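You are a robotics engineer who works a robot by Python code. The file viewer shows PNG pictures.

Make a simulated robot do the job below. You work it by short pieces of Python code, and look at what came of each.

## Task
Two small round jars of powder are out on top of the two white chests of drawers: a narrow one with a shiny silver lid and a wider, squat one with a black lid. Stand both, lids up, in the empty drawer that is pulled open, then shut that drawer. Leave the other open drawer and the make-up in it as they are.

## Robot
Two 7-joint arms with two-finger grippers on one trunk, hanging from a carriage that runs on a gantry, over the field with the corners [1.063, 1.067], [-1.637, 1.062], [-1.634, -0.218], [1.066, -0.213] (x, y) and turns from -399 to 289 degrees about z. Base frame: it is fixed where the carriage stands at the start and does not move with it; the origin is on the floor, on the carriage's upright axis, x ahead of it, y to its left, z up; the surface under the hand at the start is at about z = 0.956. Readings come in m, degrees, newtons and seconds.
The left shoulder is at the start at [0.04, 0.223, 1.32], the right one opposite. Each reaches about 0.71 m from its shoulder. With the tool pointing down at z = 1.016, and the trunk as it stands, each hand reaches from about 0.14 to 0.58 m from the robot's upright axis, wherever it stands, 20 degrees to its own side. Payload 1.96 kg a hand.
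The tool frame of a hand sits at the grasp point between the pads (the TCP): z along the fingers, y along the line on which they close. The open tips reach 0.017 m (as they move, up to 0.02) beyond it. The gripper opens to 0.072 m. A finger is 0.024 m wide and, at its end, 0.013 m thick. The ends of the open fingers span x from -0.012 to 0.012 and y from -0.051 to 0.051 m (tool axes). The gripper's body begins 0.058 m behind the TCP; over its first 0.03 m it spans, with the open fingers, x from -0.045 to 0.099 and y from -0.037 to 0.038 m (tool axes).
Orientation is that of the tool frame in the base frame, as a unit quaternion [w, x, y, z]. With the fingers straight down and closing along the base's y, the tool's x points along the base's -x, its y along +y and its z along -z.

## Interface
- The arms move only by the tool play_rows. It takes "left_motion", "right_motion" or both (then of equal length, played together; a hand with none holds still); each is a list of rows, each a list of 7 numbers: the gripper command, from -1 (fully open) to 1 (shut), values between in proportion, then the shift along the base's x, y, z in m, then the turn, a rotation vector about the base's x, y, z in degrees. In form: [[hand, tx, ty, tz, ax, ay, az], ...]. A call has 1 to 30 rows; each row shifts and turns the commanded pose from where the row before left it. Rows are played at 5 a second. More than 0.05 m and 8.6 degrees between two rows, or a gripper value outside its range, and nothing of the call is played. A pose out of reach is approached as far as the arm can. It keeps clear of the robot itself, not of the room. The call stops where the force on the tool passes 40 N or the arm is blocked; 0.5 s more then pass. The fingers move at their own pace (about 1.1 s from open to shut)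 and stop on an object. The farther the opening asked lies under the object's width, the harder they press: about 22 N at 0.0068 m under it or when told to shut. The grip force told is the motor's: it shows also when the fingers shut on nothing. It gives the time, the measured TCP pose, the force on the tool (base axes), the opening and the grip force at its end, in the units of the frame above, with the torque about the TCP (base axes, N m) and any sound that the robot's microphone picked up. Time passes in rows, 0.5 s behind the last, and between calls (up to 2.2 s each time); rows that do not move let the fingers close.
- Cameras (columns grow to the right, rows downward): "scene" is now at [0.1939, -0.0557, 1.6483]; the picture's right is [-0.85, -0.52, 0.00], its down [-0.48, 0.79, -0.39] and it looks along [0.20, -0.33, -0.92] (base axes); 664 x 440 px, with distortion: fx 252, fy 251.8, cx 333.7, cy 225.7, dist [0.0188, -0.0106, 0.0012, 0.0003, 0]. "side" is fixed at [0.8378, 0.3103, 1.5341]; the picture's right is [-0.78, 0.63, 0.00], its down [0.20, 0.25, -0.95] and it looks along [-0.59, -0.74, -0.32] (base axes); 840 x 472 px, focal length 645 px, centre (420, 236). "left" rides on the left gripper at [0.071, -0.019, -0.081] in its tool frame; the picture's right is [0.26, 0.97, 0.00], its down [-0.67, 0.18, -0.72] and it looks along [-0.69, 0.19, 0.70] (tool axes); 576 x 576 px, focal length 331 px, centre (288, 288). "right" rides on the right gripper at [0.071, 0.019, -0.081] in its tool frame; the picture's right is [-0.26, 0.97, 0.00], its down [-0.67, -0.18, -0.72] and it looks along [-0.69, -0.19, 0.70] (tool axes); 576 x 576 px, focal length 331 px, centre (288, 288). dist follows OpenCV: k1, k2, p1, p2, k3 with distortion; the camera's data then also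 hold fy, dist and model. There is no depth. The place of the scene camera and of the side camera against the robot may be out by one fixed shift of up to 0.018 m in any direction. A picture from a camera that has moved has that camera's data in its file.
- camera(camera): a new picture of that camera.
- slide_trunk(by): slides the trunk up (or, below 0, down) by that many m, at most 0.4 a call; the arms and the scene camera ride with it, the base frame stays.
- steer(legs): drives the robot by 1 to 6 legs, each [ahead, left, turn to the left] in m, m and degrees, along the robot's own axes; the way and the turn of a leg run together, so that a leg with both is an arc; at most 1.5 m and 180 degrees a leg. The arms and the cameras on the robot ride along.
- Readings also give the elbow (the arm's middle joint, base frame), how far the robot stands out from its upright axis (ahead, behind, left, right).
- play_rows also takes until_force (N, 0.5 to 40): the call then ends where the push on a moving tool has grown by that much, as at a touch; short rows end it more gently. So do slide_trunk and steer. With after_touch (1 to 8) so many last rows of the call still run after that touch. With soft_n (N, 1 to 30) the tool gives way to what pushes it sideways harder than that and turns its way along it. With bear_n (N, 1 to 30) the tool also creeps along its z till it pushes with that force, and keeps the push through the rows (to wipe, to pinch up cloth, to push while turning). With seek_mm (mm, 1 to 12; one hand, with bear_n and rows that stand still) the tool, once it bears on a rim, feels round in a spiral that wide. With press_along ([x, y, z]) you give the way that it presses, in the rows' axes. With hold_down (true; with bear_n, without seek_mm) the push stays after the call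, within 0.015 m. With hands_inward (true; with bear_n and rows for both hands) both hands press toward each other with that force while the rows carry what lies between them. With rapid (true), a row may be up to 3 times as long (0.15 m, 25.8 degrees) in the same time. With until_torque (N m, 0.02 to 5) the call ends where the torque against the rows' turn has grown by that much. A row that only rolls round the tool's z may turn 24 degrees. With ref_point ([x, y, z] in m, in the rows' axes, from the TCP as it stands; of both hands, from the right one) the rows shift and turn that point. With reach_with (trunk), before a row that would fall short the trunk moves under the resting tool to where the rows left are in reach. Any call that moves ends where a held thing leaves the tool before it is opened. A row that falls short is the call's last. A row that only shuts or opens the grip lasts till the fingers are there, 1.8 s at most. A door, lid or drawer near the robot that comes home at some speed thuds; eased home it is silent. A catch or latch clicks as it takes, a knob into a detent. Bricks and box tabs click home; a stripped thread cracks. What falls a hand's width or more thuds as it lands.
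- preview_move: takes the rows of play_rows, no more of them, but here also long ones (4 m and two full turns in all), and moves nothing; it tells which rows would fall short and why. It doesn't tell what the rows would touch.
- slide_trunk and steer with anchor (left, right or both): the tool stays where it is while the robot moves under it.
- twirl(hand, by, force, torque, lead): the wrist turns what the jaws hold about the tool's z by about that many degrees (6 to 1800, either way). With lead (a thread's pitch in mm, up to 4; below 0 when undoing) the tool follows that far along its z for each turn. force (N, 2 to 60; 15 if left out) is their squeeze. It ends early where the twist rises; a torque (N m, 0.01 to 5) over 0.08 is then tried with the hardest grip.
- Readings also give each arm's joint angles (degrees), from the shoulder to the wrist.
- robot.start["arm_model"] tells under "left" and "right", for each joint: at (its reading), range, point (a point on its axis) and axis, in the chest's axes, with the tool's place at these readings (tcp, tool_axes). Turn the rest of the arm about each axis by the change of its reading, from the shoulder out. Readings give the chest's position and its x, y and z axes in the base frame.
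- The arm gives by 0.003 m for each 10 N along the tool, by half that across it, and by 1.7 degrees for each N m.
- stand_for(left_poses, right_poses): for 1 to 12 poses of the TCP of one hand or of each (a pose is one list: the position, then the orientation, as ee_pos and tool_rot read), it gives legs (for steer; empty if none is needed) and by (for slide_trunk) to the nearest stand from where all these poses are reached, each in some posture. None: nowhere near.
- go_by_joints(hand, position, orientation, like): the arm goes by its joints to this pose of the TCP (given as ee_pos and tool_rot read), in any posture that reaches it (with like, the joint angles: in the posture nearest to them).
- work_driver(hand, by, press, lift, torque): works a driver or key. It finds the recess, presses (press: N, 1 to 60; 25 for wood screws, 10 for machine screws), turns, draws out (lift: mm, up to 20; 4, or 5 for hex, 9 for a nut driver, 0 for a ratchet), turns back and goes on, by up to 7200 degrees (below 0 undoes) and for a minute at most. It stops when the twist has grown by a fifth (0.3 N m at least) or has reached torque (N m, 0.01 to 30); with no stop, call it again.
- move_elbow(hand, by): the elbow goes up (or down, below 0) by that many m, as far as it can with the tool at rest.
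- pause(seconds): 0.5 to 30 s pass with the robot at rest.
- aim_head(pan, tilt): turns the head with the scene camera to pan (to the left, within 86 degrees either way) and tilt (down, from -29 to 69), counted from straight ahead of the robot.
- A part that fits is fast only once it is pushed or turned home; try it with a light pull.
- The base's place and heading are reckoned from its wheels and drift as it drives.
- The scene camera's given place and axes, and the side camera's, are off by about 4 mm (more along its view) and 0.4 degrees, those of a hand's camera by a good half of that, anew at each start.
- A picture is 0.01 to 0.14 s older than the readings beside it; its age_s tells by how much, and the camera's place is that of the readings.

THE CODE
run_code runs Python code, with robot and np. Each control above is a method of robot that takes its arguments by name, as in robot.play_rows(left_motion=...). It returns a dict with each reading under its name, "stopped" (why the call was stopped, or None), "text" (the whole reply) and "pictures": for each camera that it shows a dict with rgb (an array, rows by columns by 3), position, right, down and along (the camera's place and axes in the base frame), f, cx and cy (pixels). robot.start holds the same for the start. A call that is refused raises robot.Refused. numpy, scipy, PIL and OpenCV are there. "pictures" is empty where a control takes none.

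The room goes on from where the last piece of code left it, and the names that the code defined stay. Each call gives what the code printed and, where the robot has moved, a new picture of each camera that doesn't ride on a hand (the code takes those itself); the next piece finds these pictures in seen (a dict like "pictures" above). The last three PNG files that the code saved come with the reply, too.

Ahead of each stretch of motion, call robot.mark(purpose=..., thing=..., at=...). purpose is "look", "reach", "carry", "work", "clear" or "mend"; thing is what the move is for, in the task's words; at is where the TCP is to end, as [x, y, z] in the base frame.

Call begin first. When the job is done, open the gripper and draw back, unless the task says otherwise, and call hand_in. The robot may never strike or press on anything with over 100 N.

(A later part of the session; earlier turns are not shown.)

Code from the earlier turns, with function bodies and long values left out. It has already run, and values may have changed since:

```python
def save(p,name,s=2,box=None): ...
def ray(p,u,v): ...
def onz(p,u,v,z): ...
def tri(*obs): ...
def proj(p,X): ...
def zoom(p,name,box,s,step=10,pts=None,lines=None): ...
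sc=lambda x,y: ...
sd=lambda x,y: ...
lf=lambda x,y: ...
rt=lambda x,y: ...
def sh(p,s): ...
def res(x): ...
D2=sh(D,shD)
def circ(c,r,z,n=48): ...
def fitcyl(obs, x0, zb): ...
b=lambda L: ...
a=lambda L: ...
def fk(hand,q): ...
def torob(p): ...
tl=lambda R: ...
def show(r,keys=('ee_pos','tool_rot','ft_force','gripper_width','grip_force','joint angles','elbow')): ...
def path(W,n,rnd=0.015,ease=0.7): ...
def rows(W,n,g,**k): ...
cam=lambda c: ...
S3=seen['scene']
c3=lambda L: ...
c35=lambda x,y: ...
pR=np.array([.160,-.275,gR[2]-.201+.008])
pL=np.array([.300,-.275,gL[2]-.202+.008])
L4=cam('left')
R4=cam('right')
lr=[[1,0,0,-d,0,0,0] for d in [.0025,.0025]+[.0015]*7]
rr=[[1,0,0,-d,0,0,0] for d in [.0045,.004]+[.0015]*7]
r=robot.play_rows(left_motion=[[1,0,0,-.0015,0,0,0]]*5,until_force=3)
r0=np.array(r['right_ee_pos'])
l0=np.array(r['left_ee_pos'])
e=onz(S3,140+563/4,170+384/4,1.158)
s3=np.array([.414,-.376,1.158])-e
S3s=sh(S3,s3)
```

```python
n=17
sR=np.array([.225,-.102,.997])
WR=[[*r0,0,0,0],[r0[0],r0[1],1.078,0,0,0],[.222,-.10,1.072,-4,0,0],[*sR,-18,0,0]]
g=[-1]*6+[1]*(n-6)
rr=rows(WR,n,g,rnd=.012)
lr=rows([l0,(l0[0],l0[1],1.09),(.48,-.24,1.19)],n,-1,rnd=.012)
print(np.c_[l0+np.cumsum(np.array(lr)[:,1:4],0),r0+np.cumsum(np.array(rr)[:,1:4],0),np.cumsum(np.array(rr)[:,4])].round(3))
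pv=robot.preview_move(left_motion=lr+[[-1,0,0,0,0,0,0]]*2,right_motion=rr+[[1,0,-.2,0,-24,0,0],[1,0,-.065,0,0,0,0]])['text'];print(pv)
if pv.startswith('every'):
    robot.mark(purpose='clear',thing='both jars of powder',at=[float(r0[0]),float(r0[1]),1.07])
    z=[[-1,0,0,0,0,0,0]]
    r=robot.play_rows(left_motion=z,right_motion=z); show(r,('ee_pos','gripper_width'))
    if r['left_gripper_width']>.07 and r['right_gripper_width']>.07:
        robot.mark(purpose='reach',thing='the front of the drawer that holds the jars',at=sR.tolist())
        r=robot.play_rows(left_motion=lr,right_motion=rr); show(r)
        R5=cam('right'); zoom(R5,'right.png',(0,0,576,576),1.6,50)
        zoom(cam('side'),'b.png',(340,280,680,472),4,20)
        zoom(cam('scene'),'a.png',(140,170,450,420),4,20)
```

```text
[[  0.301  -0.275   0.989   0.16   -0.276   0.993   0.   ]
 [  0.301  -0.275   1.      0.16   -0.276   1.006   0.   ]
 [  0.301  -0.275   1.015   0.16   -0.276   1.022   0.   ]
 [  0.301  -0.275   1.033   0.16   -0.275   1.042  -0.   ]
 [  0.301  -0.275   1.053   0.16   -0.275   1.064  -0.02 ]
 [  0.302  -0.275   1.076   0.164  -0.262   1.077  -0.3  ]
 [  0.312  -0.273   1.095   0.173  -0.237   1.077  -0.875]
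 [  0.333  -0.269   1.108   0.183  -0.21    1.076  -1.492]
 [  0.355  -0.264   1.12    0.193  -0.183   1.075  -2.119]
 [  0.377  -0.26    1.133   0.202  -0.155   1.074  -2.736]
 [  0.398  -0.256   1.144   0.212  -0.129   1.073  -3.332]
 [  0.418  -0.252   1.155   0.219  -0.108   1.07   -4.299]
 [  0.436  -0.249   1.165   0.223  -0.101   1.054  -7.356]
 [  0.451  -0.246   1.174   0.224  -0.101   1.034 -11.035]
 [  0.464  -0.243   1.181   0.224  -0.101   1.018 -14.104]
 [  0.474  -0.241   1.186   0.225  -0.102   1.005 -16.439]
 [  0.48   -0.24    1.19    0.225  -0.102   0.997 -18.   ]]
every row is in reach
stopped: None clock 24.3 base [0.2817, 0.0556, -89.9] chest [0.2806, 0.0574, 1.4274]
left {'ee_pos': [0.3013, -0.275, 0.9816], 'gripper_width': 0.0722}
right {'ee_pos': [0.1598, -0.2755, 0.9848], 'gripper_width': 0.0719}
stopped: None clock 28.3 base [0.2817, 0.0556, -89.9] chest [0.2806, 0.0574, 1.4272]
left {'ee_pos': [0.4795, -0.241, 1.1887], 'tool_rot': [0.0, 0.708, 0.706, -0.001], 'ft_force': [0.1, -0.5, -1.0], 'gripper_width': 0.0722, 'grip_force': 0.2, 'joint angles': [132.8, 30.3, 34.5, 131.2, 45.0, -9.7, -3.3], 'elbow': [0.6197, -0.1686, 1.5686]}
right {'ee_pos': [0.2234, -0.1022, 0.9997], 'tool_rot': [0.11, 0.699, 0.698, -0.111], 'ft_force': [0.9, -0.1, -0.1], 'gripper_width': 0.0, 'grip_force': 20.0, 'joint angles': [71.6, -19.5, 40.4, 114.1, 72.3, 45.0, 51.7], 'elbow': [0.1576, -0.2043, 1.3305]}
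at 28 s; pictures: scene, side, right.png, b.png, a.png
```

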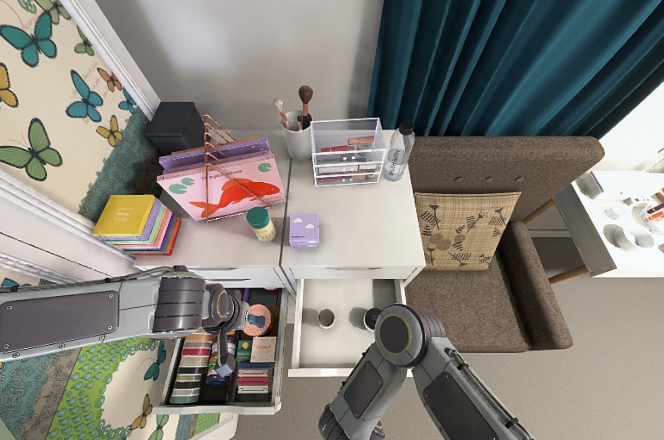

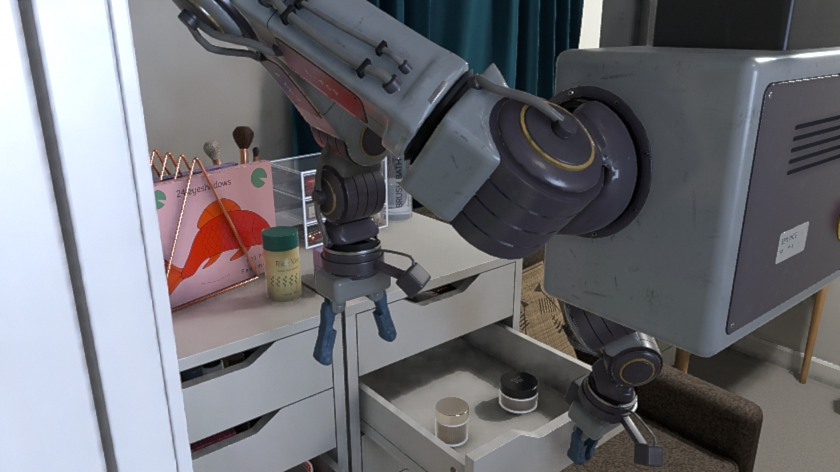

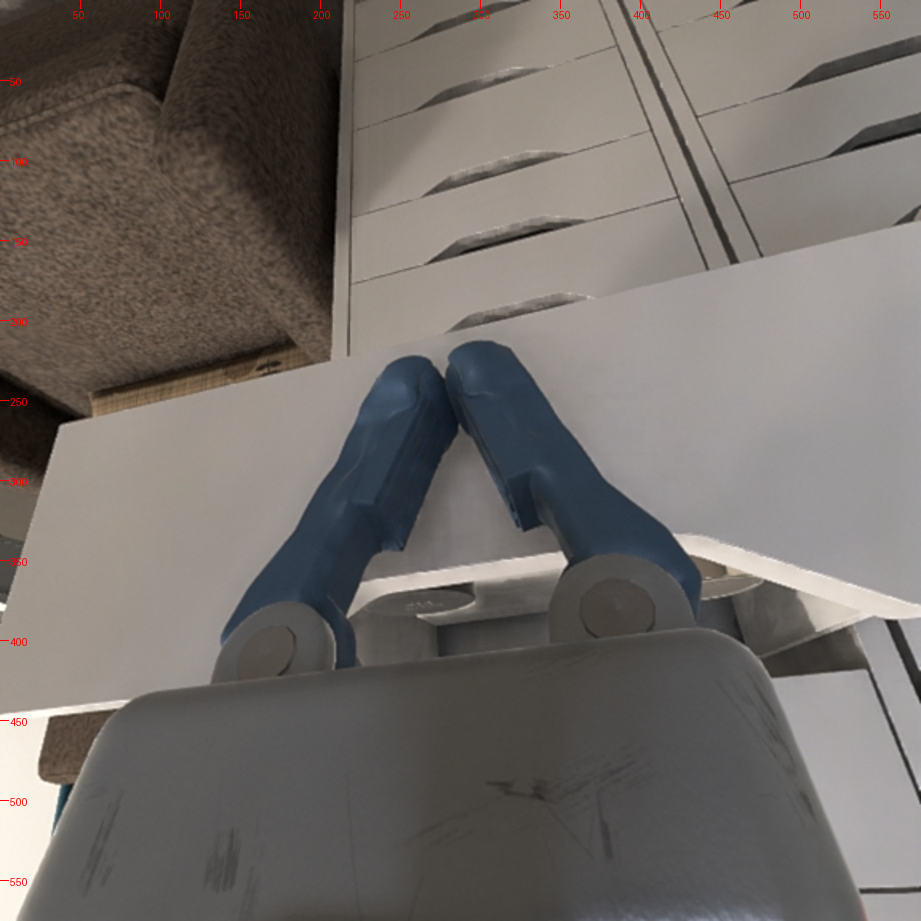

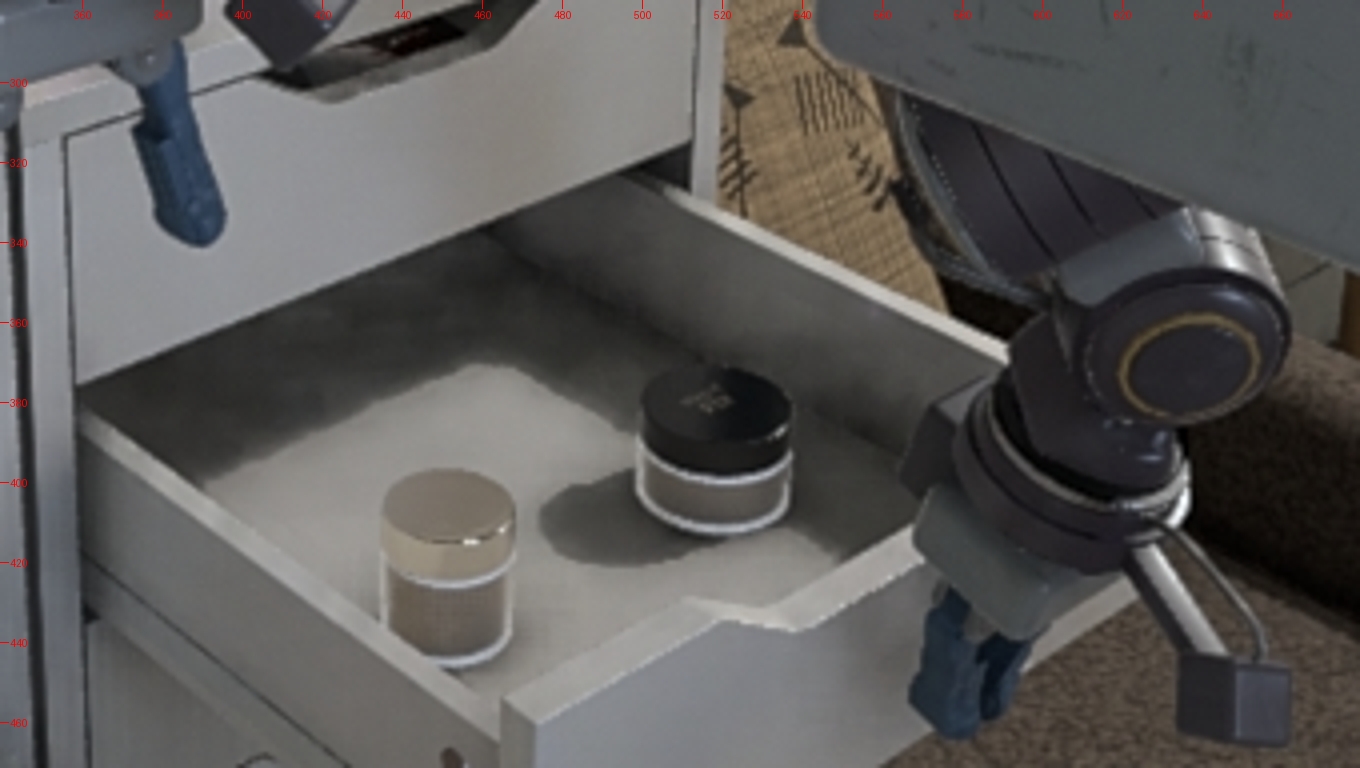

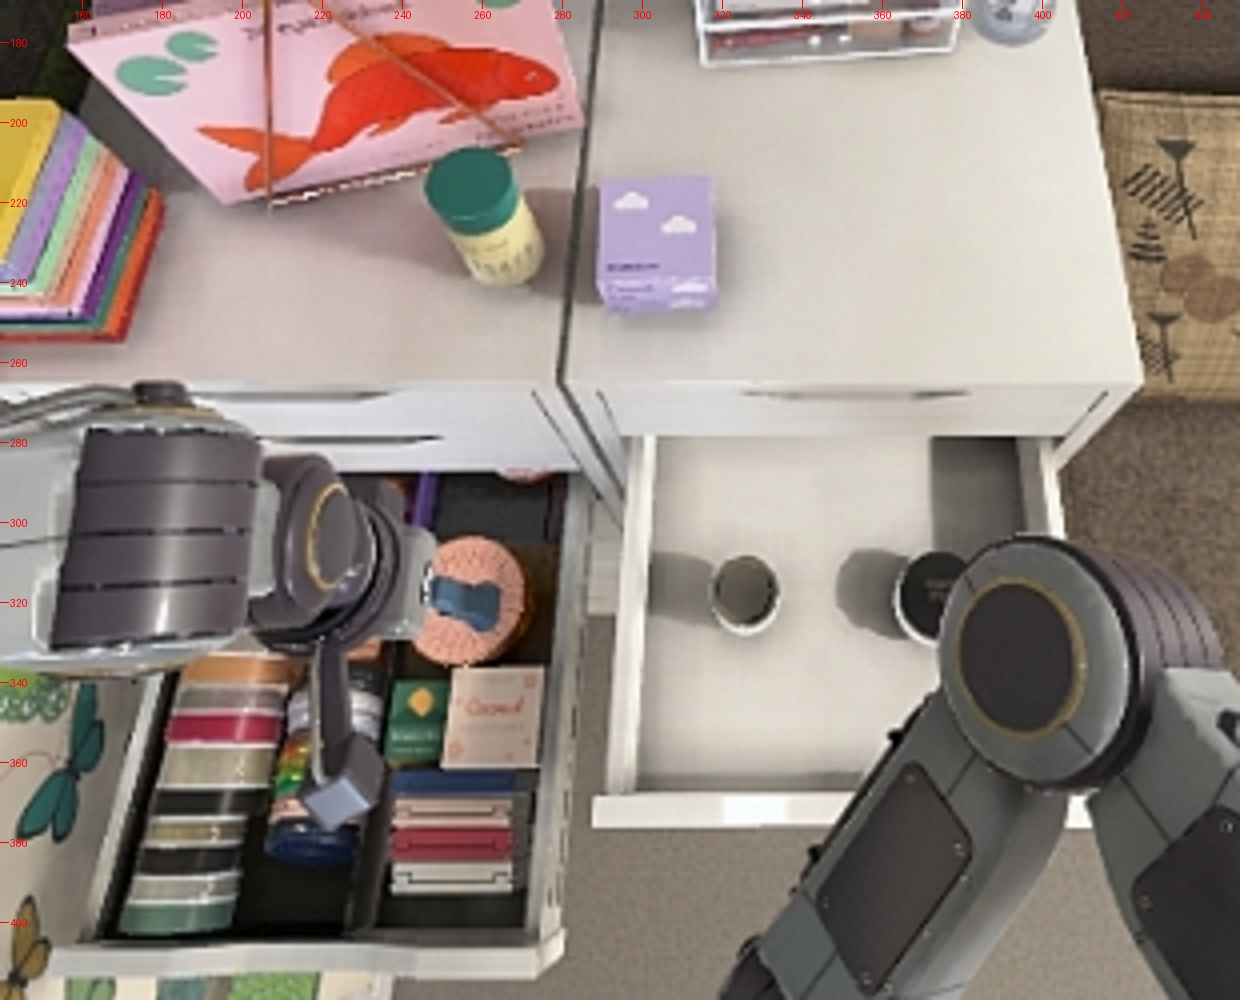

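```python
d=np.array([.005,.005,.005,.006,.008,.01]+[.013]*13+[.011,.008,.006]); print(d.sum(),len(d))
a=np.r_[0,0,0,np.ones(17),0,0]; a=a/a.sum()*-24
rr=[[1,0.0002,-float(x),-0.0002,float(t),0,0] for x,t in zip(d,a)]
pv=robot.preview_move(right_motion=rr+[[1,0,-.03,0,0,0,0]])['text'];print(pv)
if pv.startswith('every'):
    robot.mark(purpose='work',thing='the drawer that holds the jars: push it shut',at=[0.229,-0.355,0.993])
    r=robot.play_rows(right_motion=rr); show(r)
    zoom(cam('side'),'b.png',(340,280,680,472),4,20)
    zoom(cam('left'),'left.png',(0,0,576,576),1.6,50)
```

```text
0.23300000000000004 22
every row is in reach
stopped: None clock 33.0 base [0.2817, 0.0556, -89.9] chest [0.2806, 0.0576, 1.4276]
left {'ee_pos': [0.4796, -0.2407, 1.1887], 'tool_rot': [0.0, 0.708, 0.706, 0.0], 'ft_force': [-0.2, 0.3, 0.1], 'gripper_width': 0.0722, 'grip_force': 0.1, 'joint angles': [132.7, 30.2, 34.5, 131.2, 45.0, -9.7, -3.3], 'elbow': [0.6197, -0.1686, 1.5686]}
right {'ee_pos': [0.2296, -0.334, 0.994], 'tool_rot': [0.25, 0.66, 0.662, -0.252], 'ft_force': [0.8, 1.9, 0.0], 'gripper_width': 0.0, 'grip_force': 17.2, 'joint angles': [80.3, -11.6, 32.8, 84.3, 42.4, 45.9, 11.9], 'elbow': [0.1246, -0.228, 1.3628]}
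at 33 s; pictures: scene, side, b.png, left.png
```

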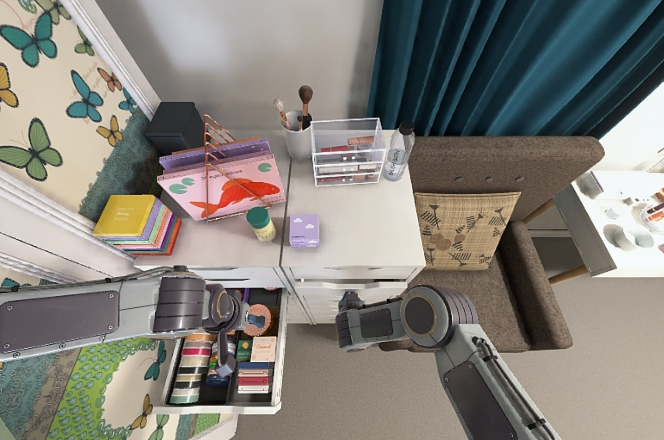

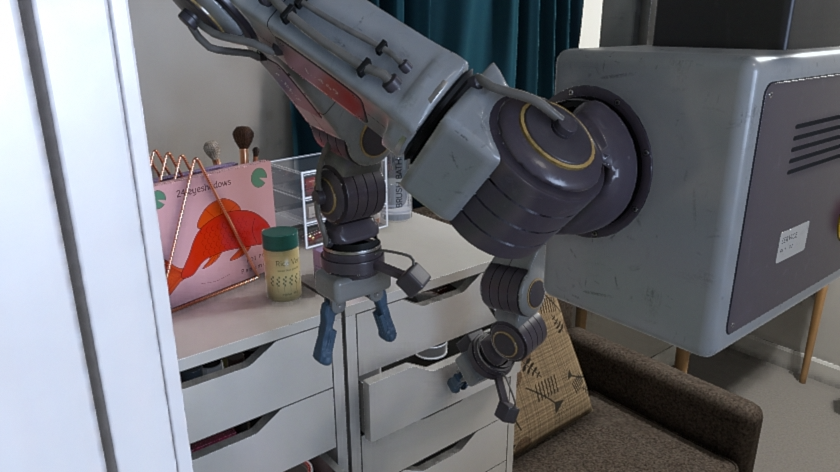

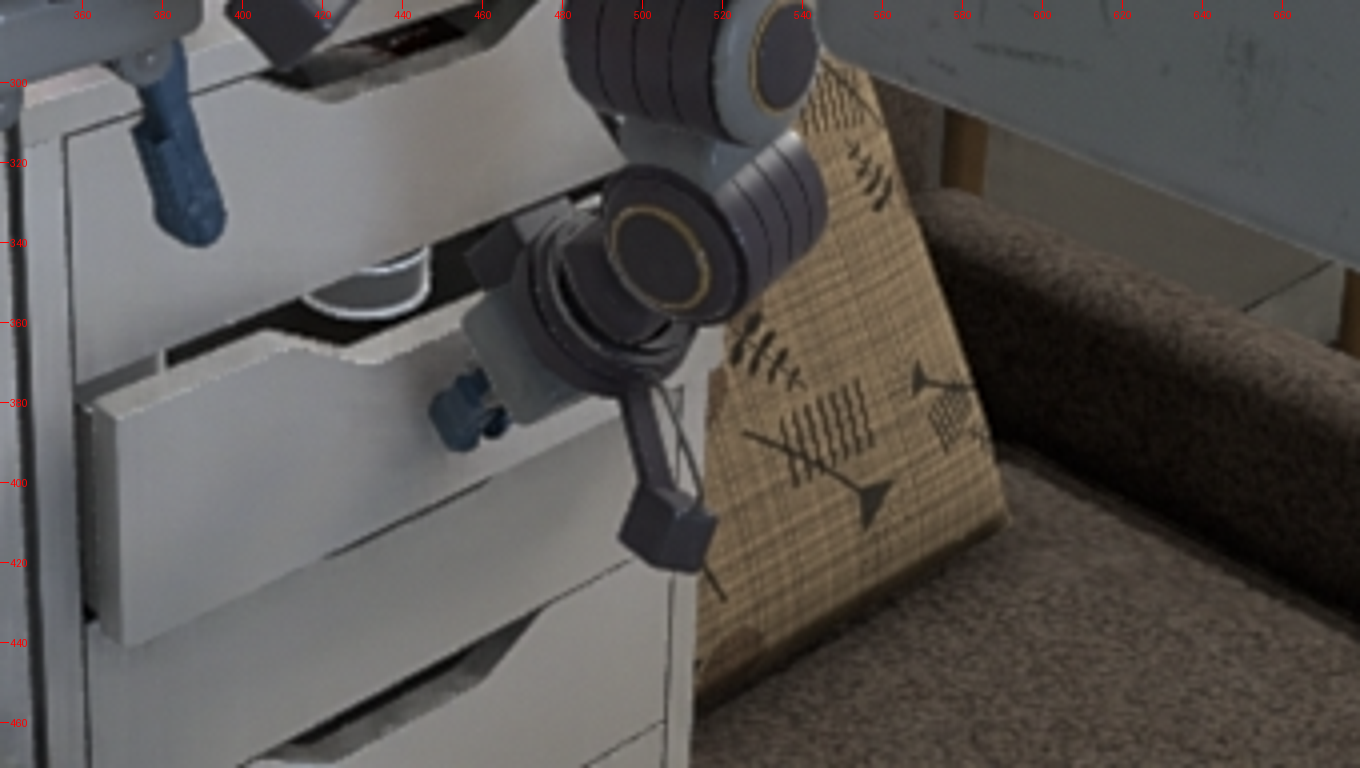

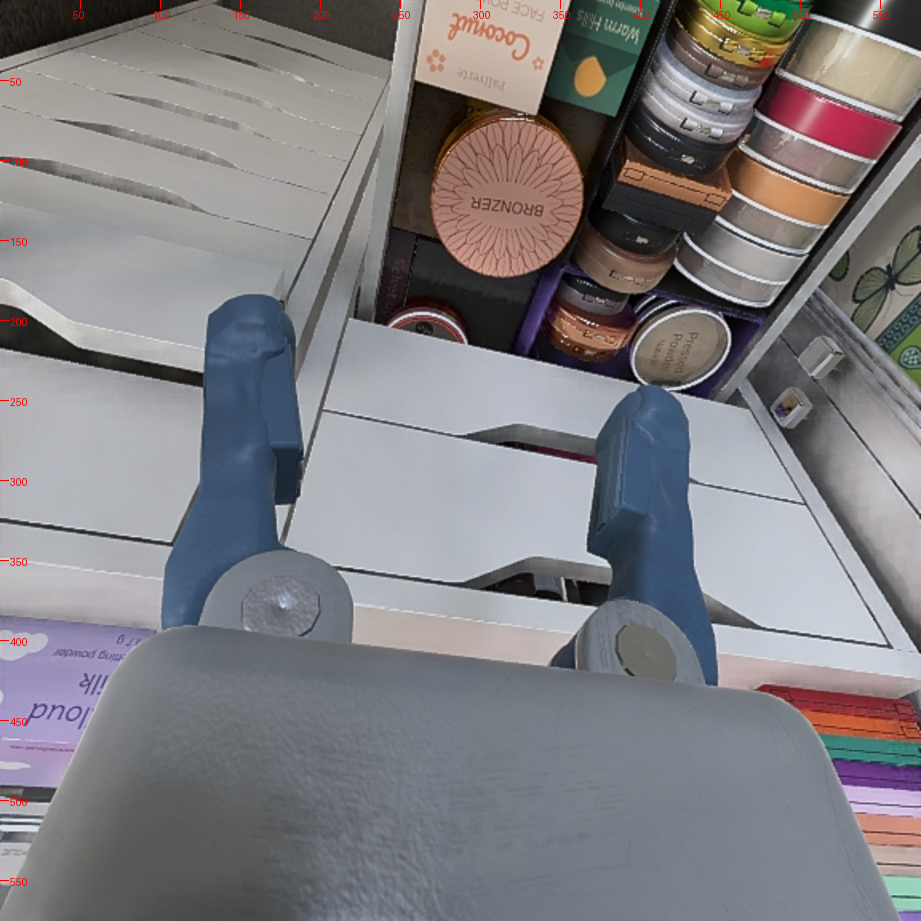

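```python
rr=[[1,0,-x,0,0,0,0] for x in [.004]*4+[.003]*2+[.002]*7]
r=robot.play_rows(right_motion=rr,until_force=8); show(r)
zoom(cam('side'),'b.png',(340,280,680,472),4,20)
zoom(cam('right'),'right.png',(0,0,576,576),1.6,50)
```

```text
stopped: stopped in row 10 (right hand): the force on the tool changed by as much as was asked; the commanded pose now lies on the row's line, as far along as the tool got clock 35.6 base [0.2816, 0.0555, -89.9] chest [0.2805, 0.0576, 1.4276]
left {'ee_pos': [0.4795, -0.2407, 1.1887], 'tool_rot': [0.0, 0.708, 0.706, 0.0], 'ft_force': [0.0, 0.5, -0.9], 'gripper_width': 0.0722, 'grip_force': 0.1, 'joint angles': [132.7, 30.2, 34.5, 131.2, 45.0, -9.7, -3.3], 'elbow': [0.6197, -0.1686, 1.5686]}
right {'ee_pos': [0.2297, -0.357, 0.9943], 'tool_rot': [0.25, 0.661, 0.662, -0.249], 'ft_force': [-1.4, 3.3, 0.6], 'gripper_width': 0.0, 'grip_force': 17.5, 'joint angles': [81.0, -11.8, 31.1, 79.6, 37.9, 41.2, 8.1], 'elbow': [0.1218, -0.2276, 1.3629]}
heard: click
at 36 s; pictures: scene, side, b.png, right.png
```

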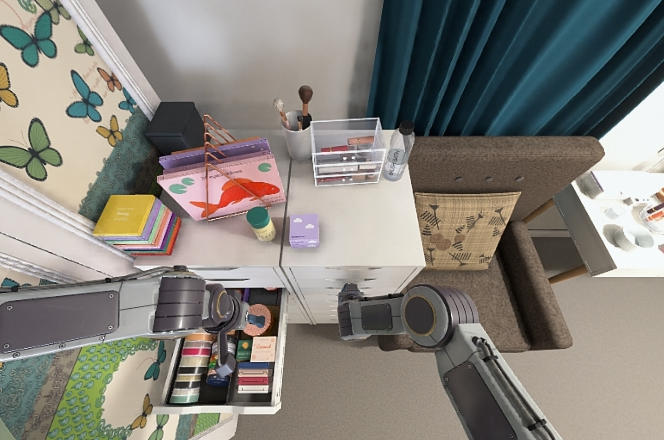

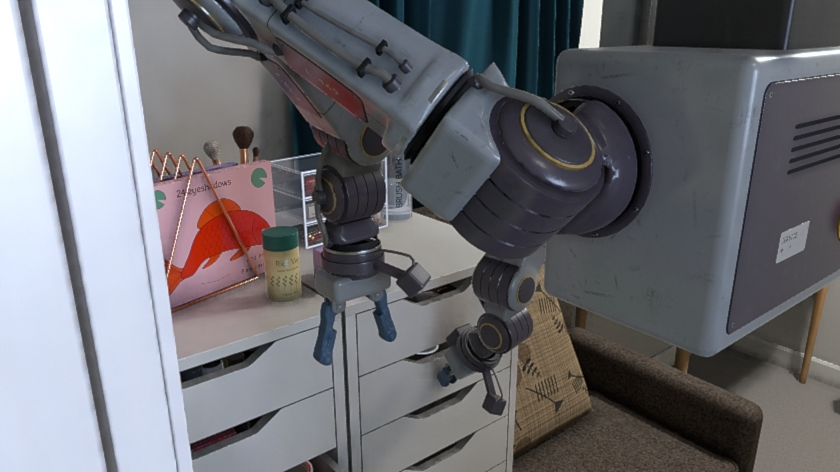

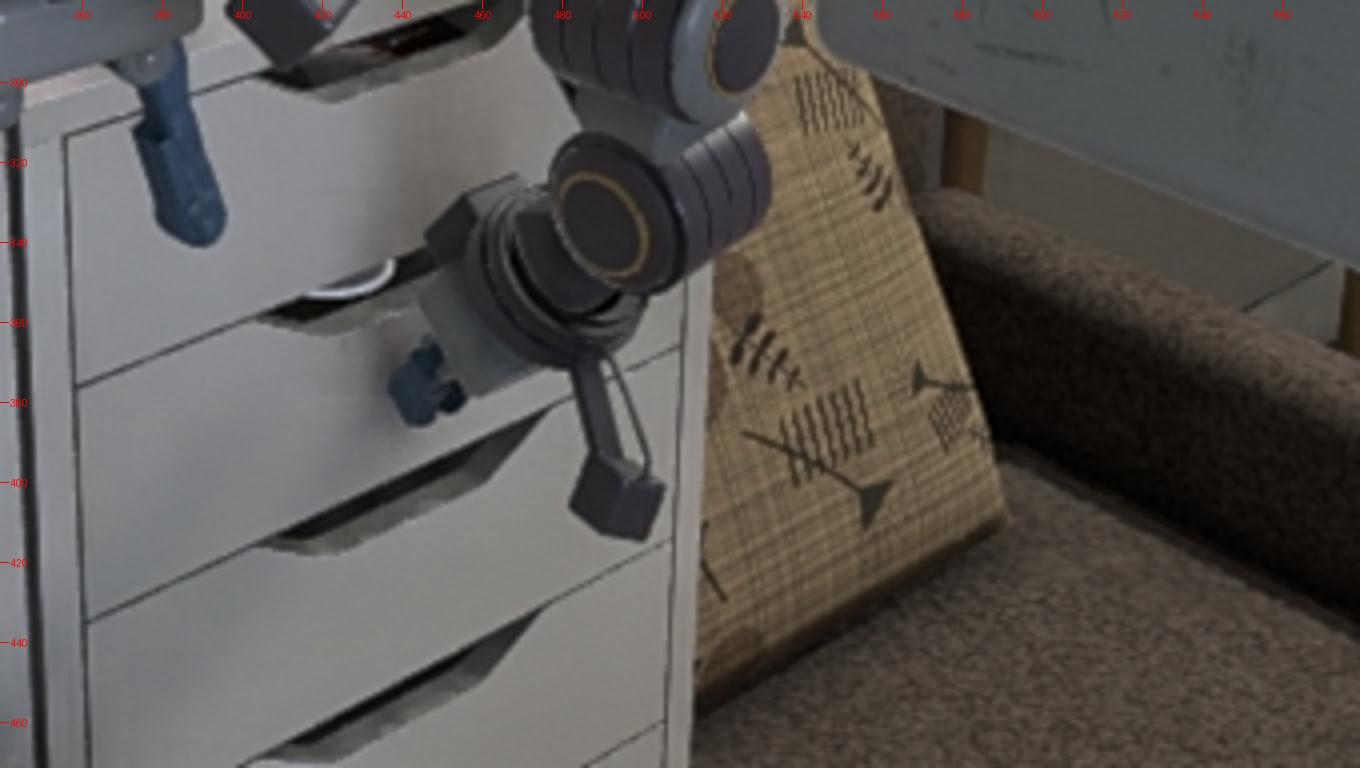

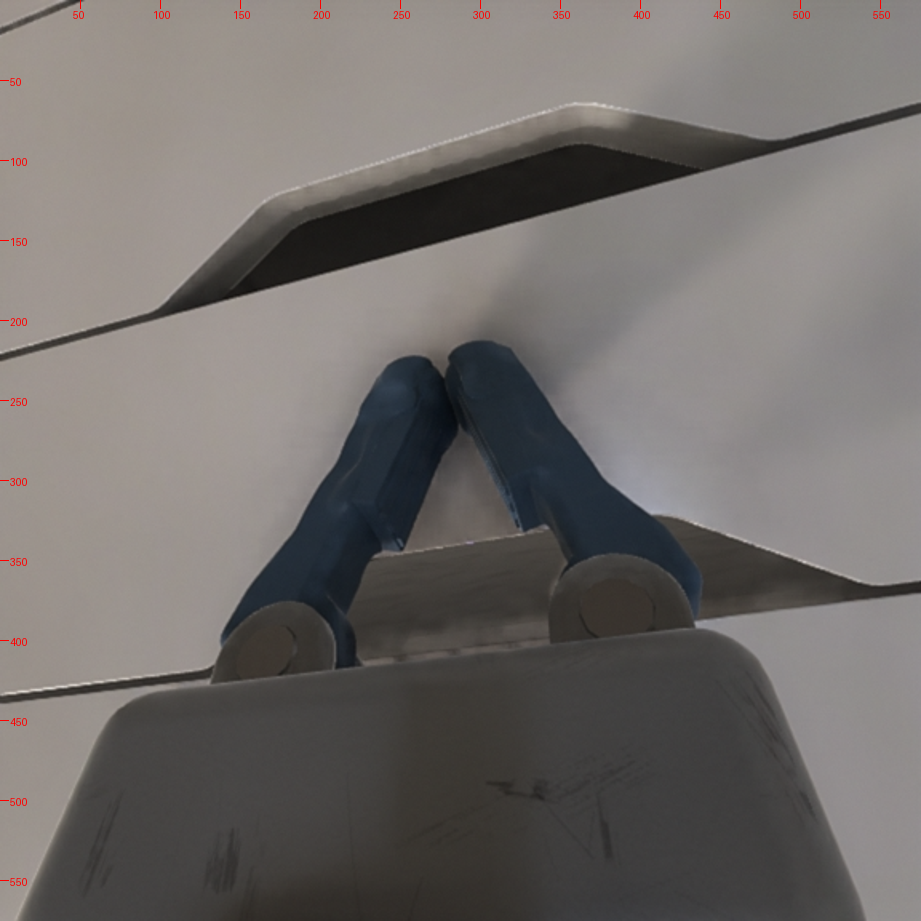

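```python
r0=np.array(r['right_ee_pos']); e=np.array([.19,-.235,1.04])
rr=rows([[*r0,0,0,0],[*e,18,0,0]],8,[1]+[-1]*7)
pv=robot.preview_move(right_motion=rr)['text'];print(pv)
if pv.startswith('every'):
    robot.mark(purpose='clear',thing='the shut drawer',at=e.tolist())
    r=robot.play_rows(right_motion=rr); show(r)
    zoom(cam('side'),'b.png',(140,110,680,472),2.6,20)
    zoom(cam('scene'),'a.png',(80,70,450,420),3.2,20)
```

```text
every row is in reach
stopped: None clock 37.7 base [0.2817, 0.0556, -89.9] chest [0.2806, 0.0574, 1.4277]
left {'ee_pos': [0.4796, -0.241, 1.1888], 'tool_rot': [0.0, 0.708, 0.706, 0.0], 'ft_force': [0.4, 0.2, 0.3], 'gripper_width': 0.0722, 'grip_force': 0.1, 'joint angles': [132.7, 30.2, 34.5, 131.2, 45.0, -9.7, -3.3], 'elbow': [0.6197, -0.1686, 1.5686]}
right {'ee_pos': [0.1896, -0.2369, 1.0408], 'tool_rot': [0.15, 0.691, 0.692, -0.147], 'ft_force': [0.7, 0.0, 0.3], 'gripper_width': 0.0721, 'grip_force': 0.0, 'joint angles': [92.5, -2.3, 39.4, 115.5, 51.1, 39.9, 23.4], 'elbow': [0.0836, -0.2406, 1.4158]}
at 38 s; pictures: scene, side, b.png, a.png
```

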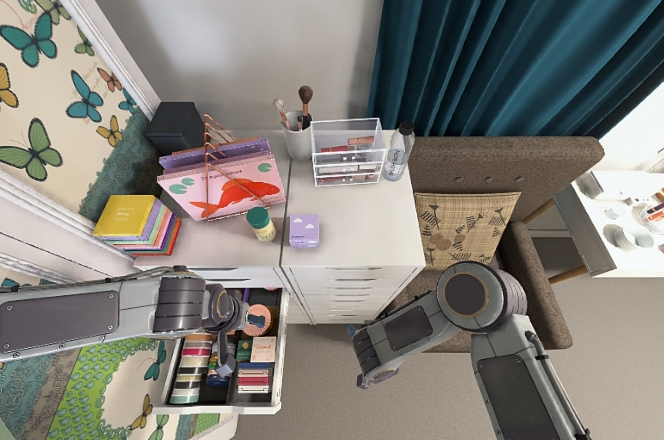

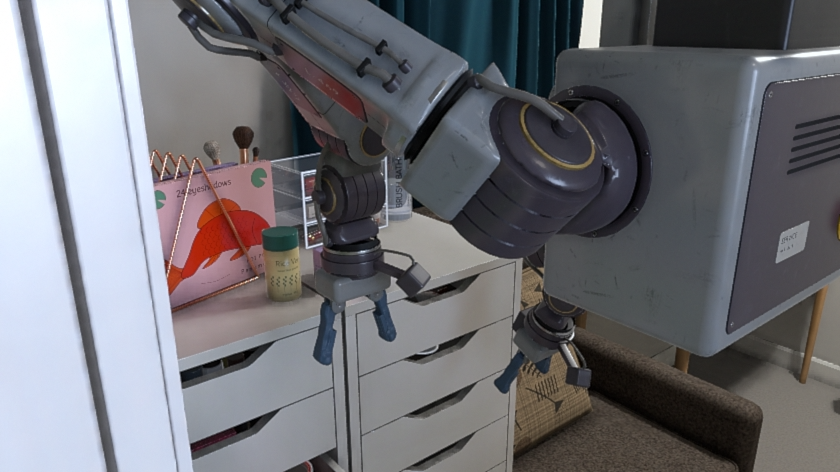

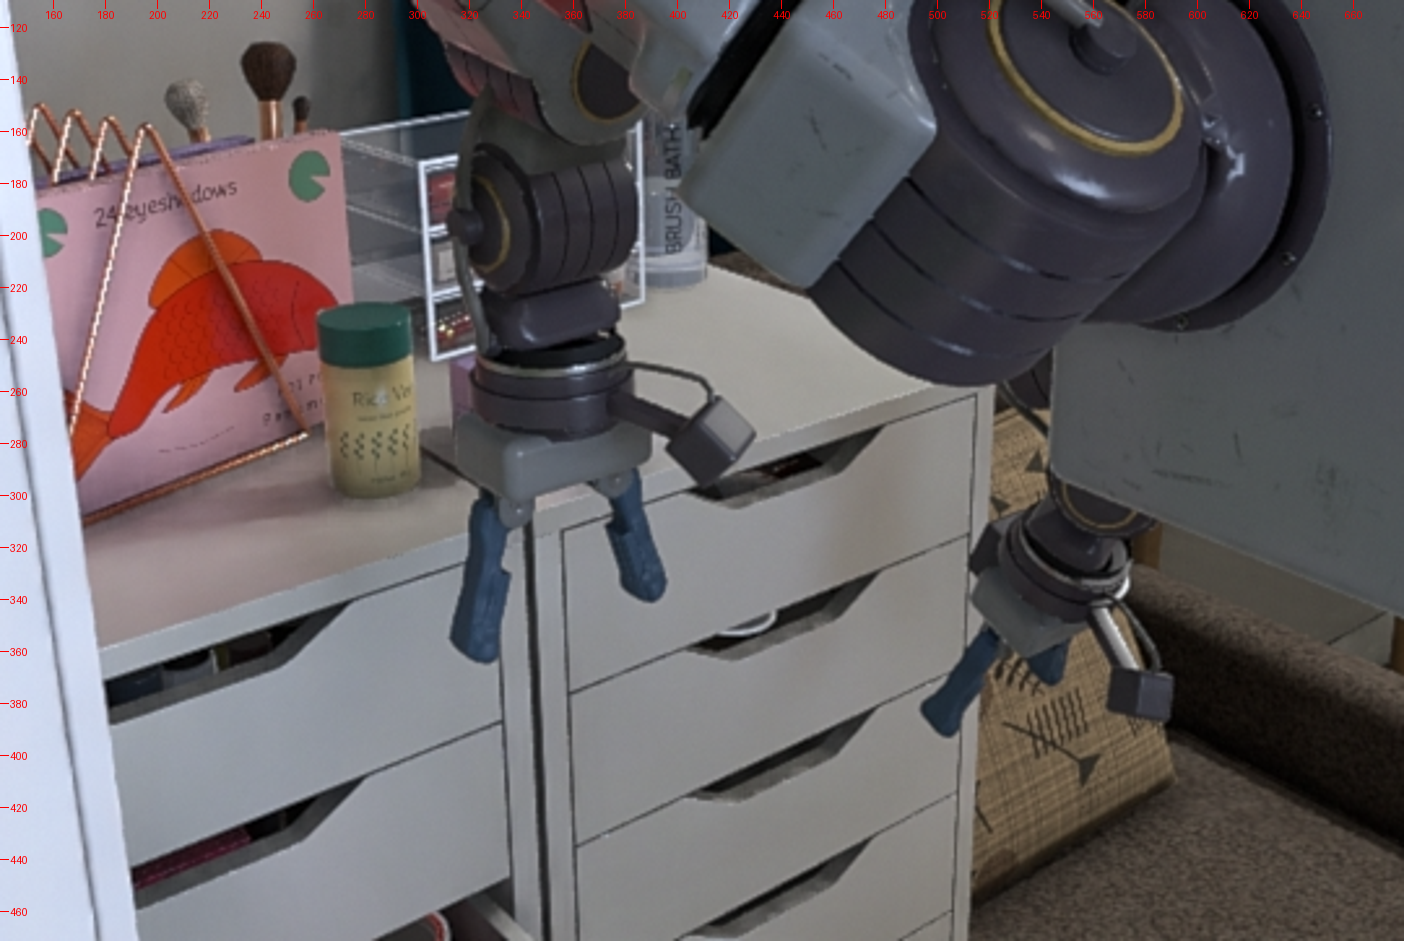

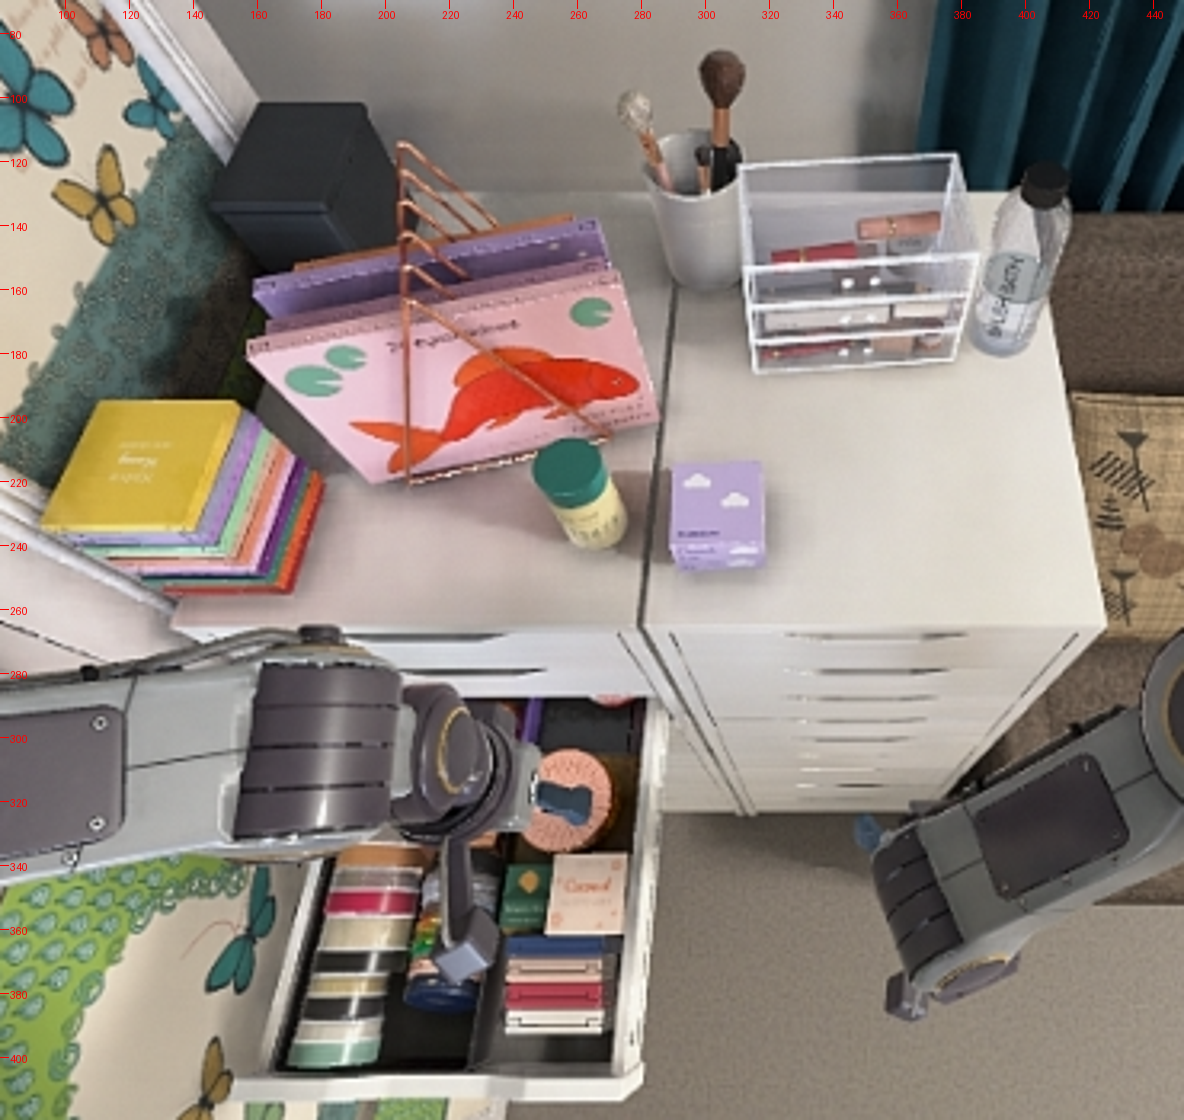

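Request:
hand_in()

```text
Handed in.
```

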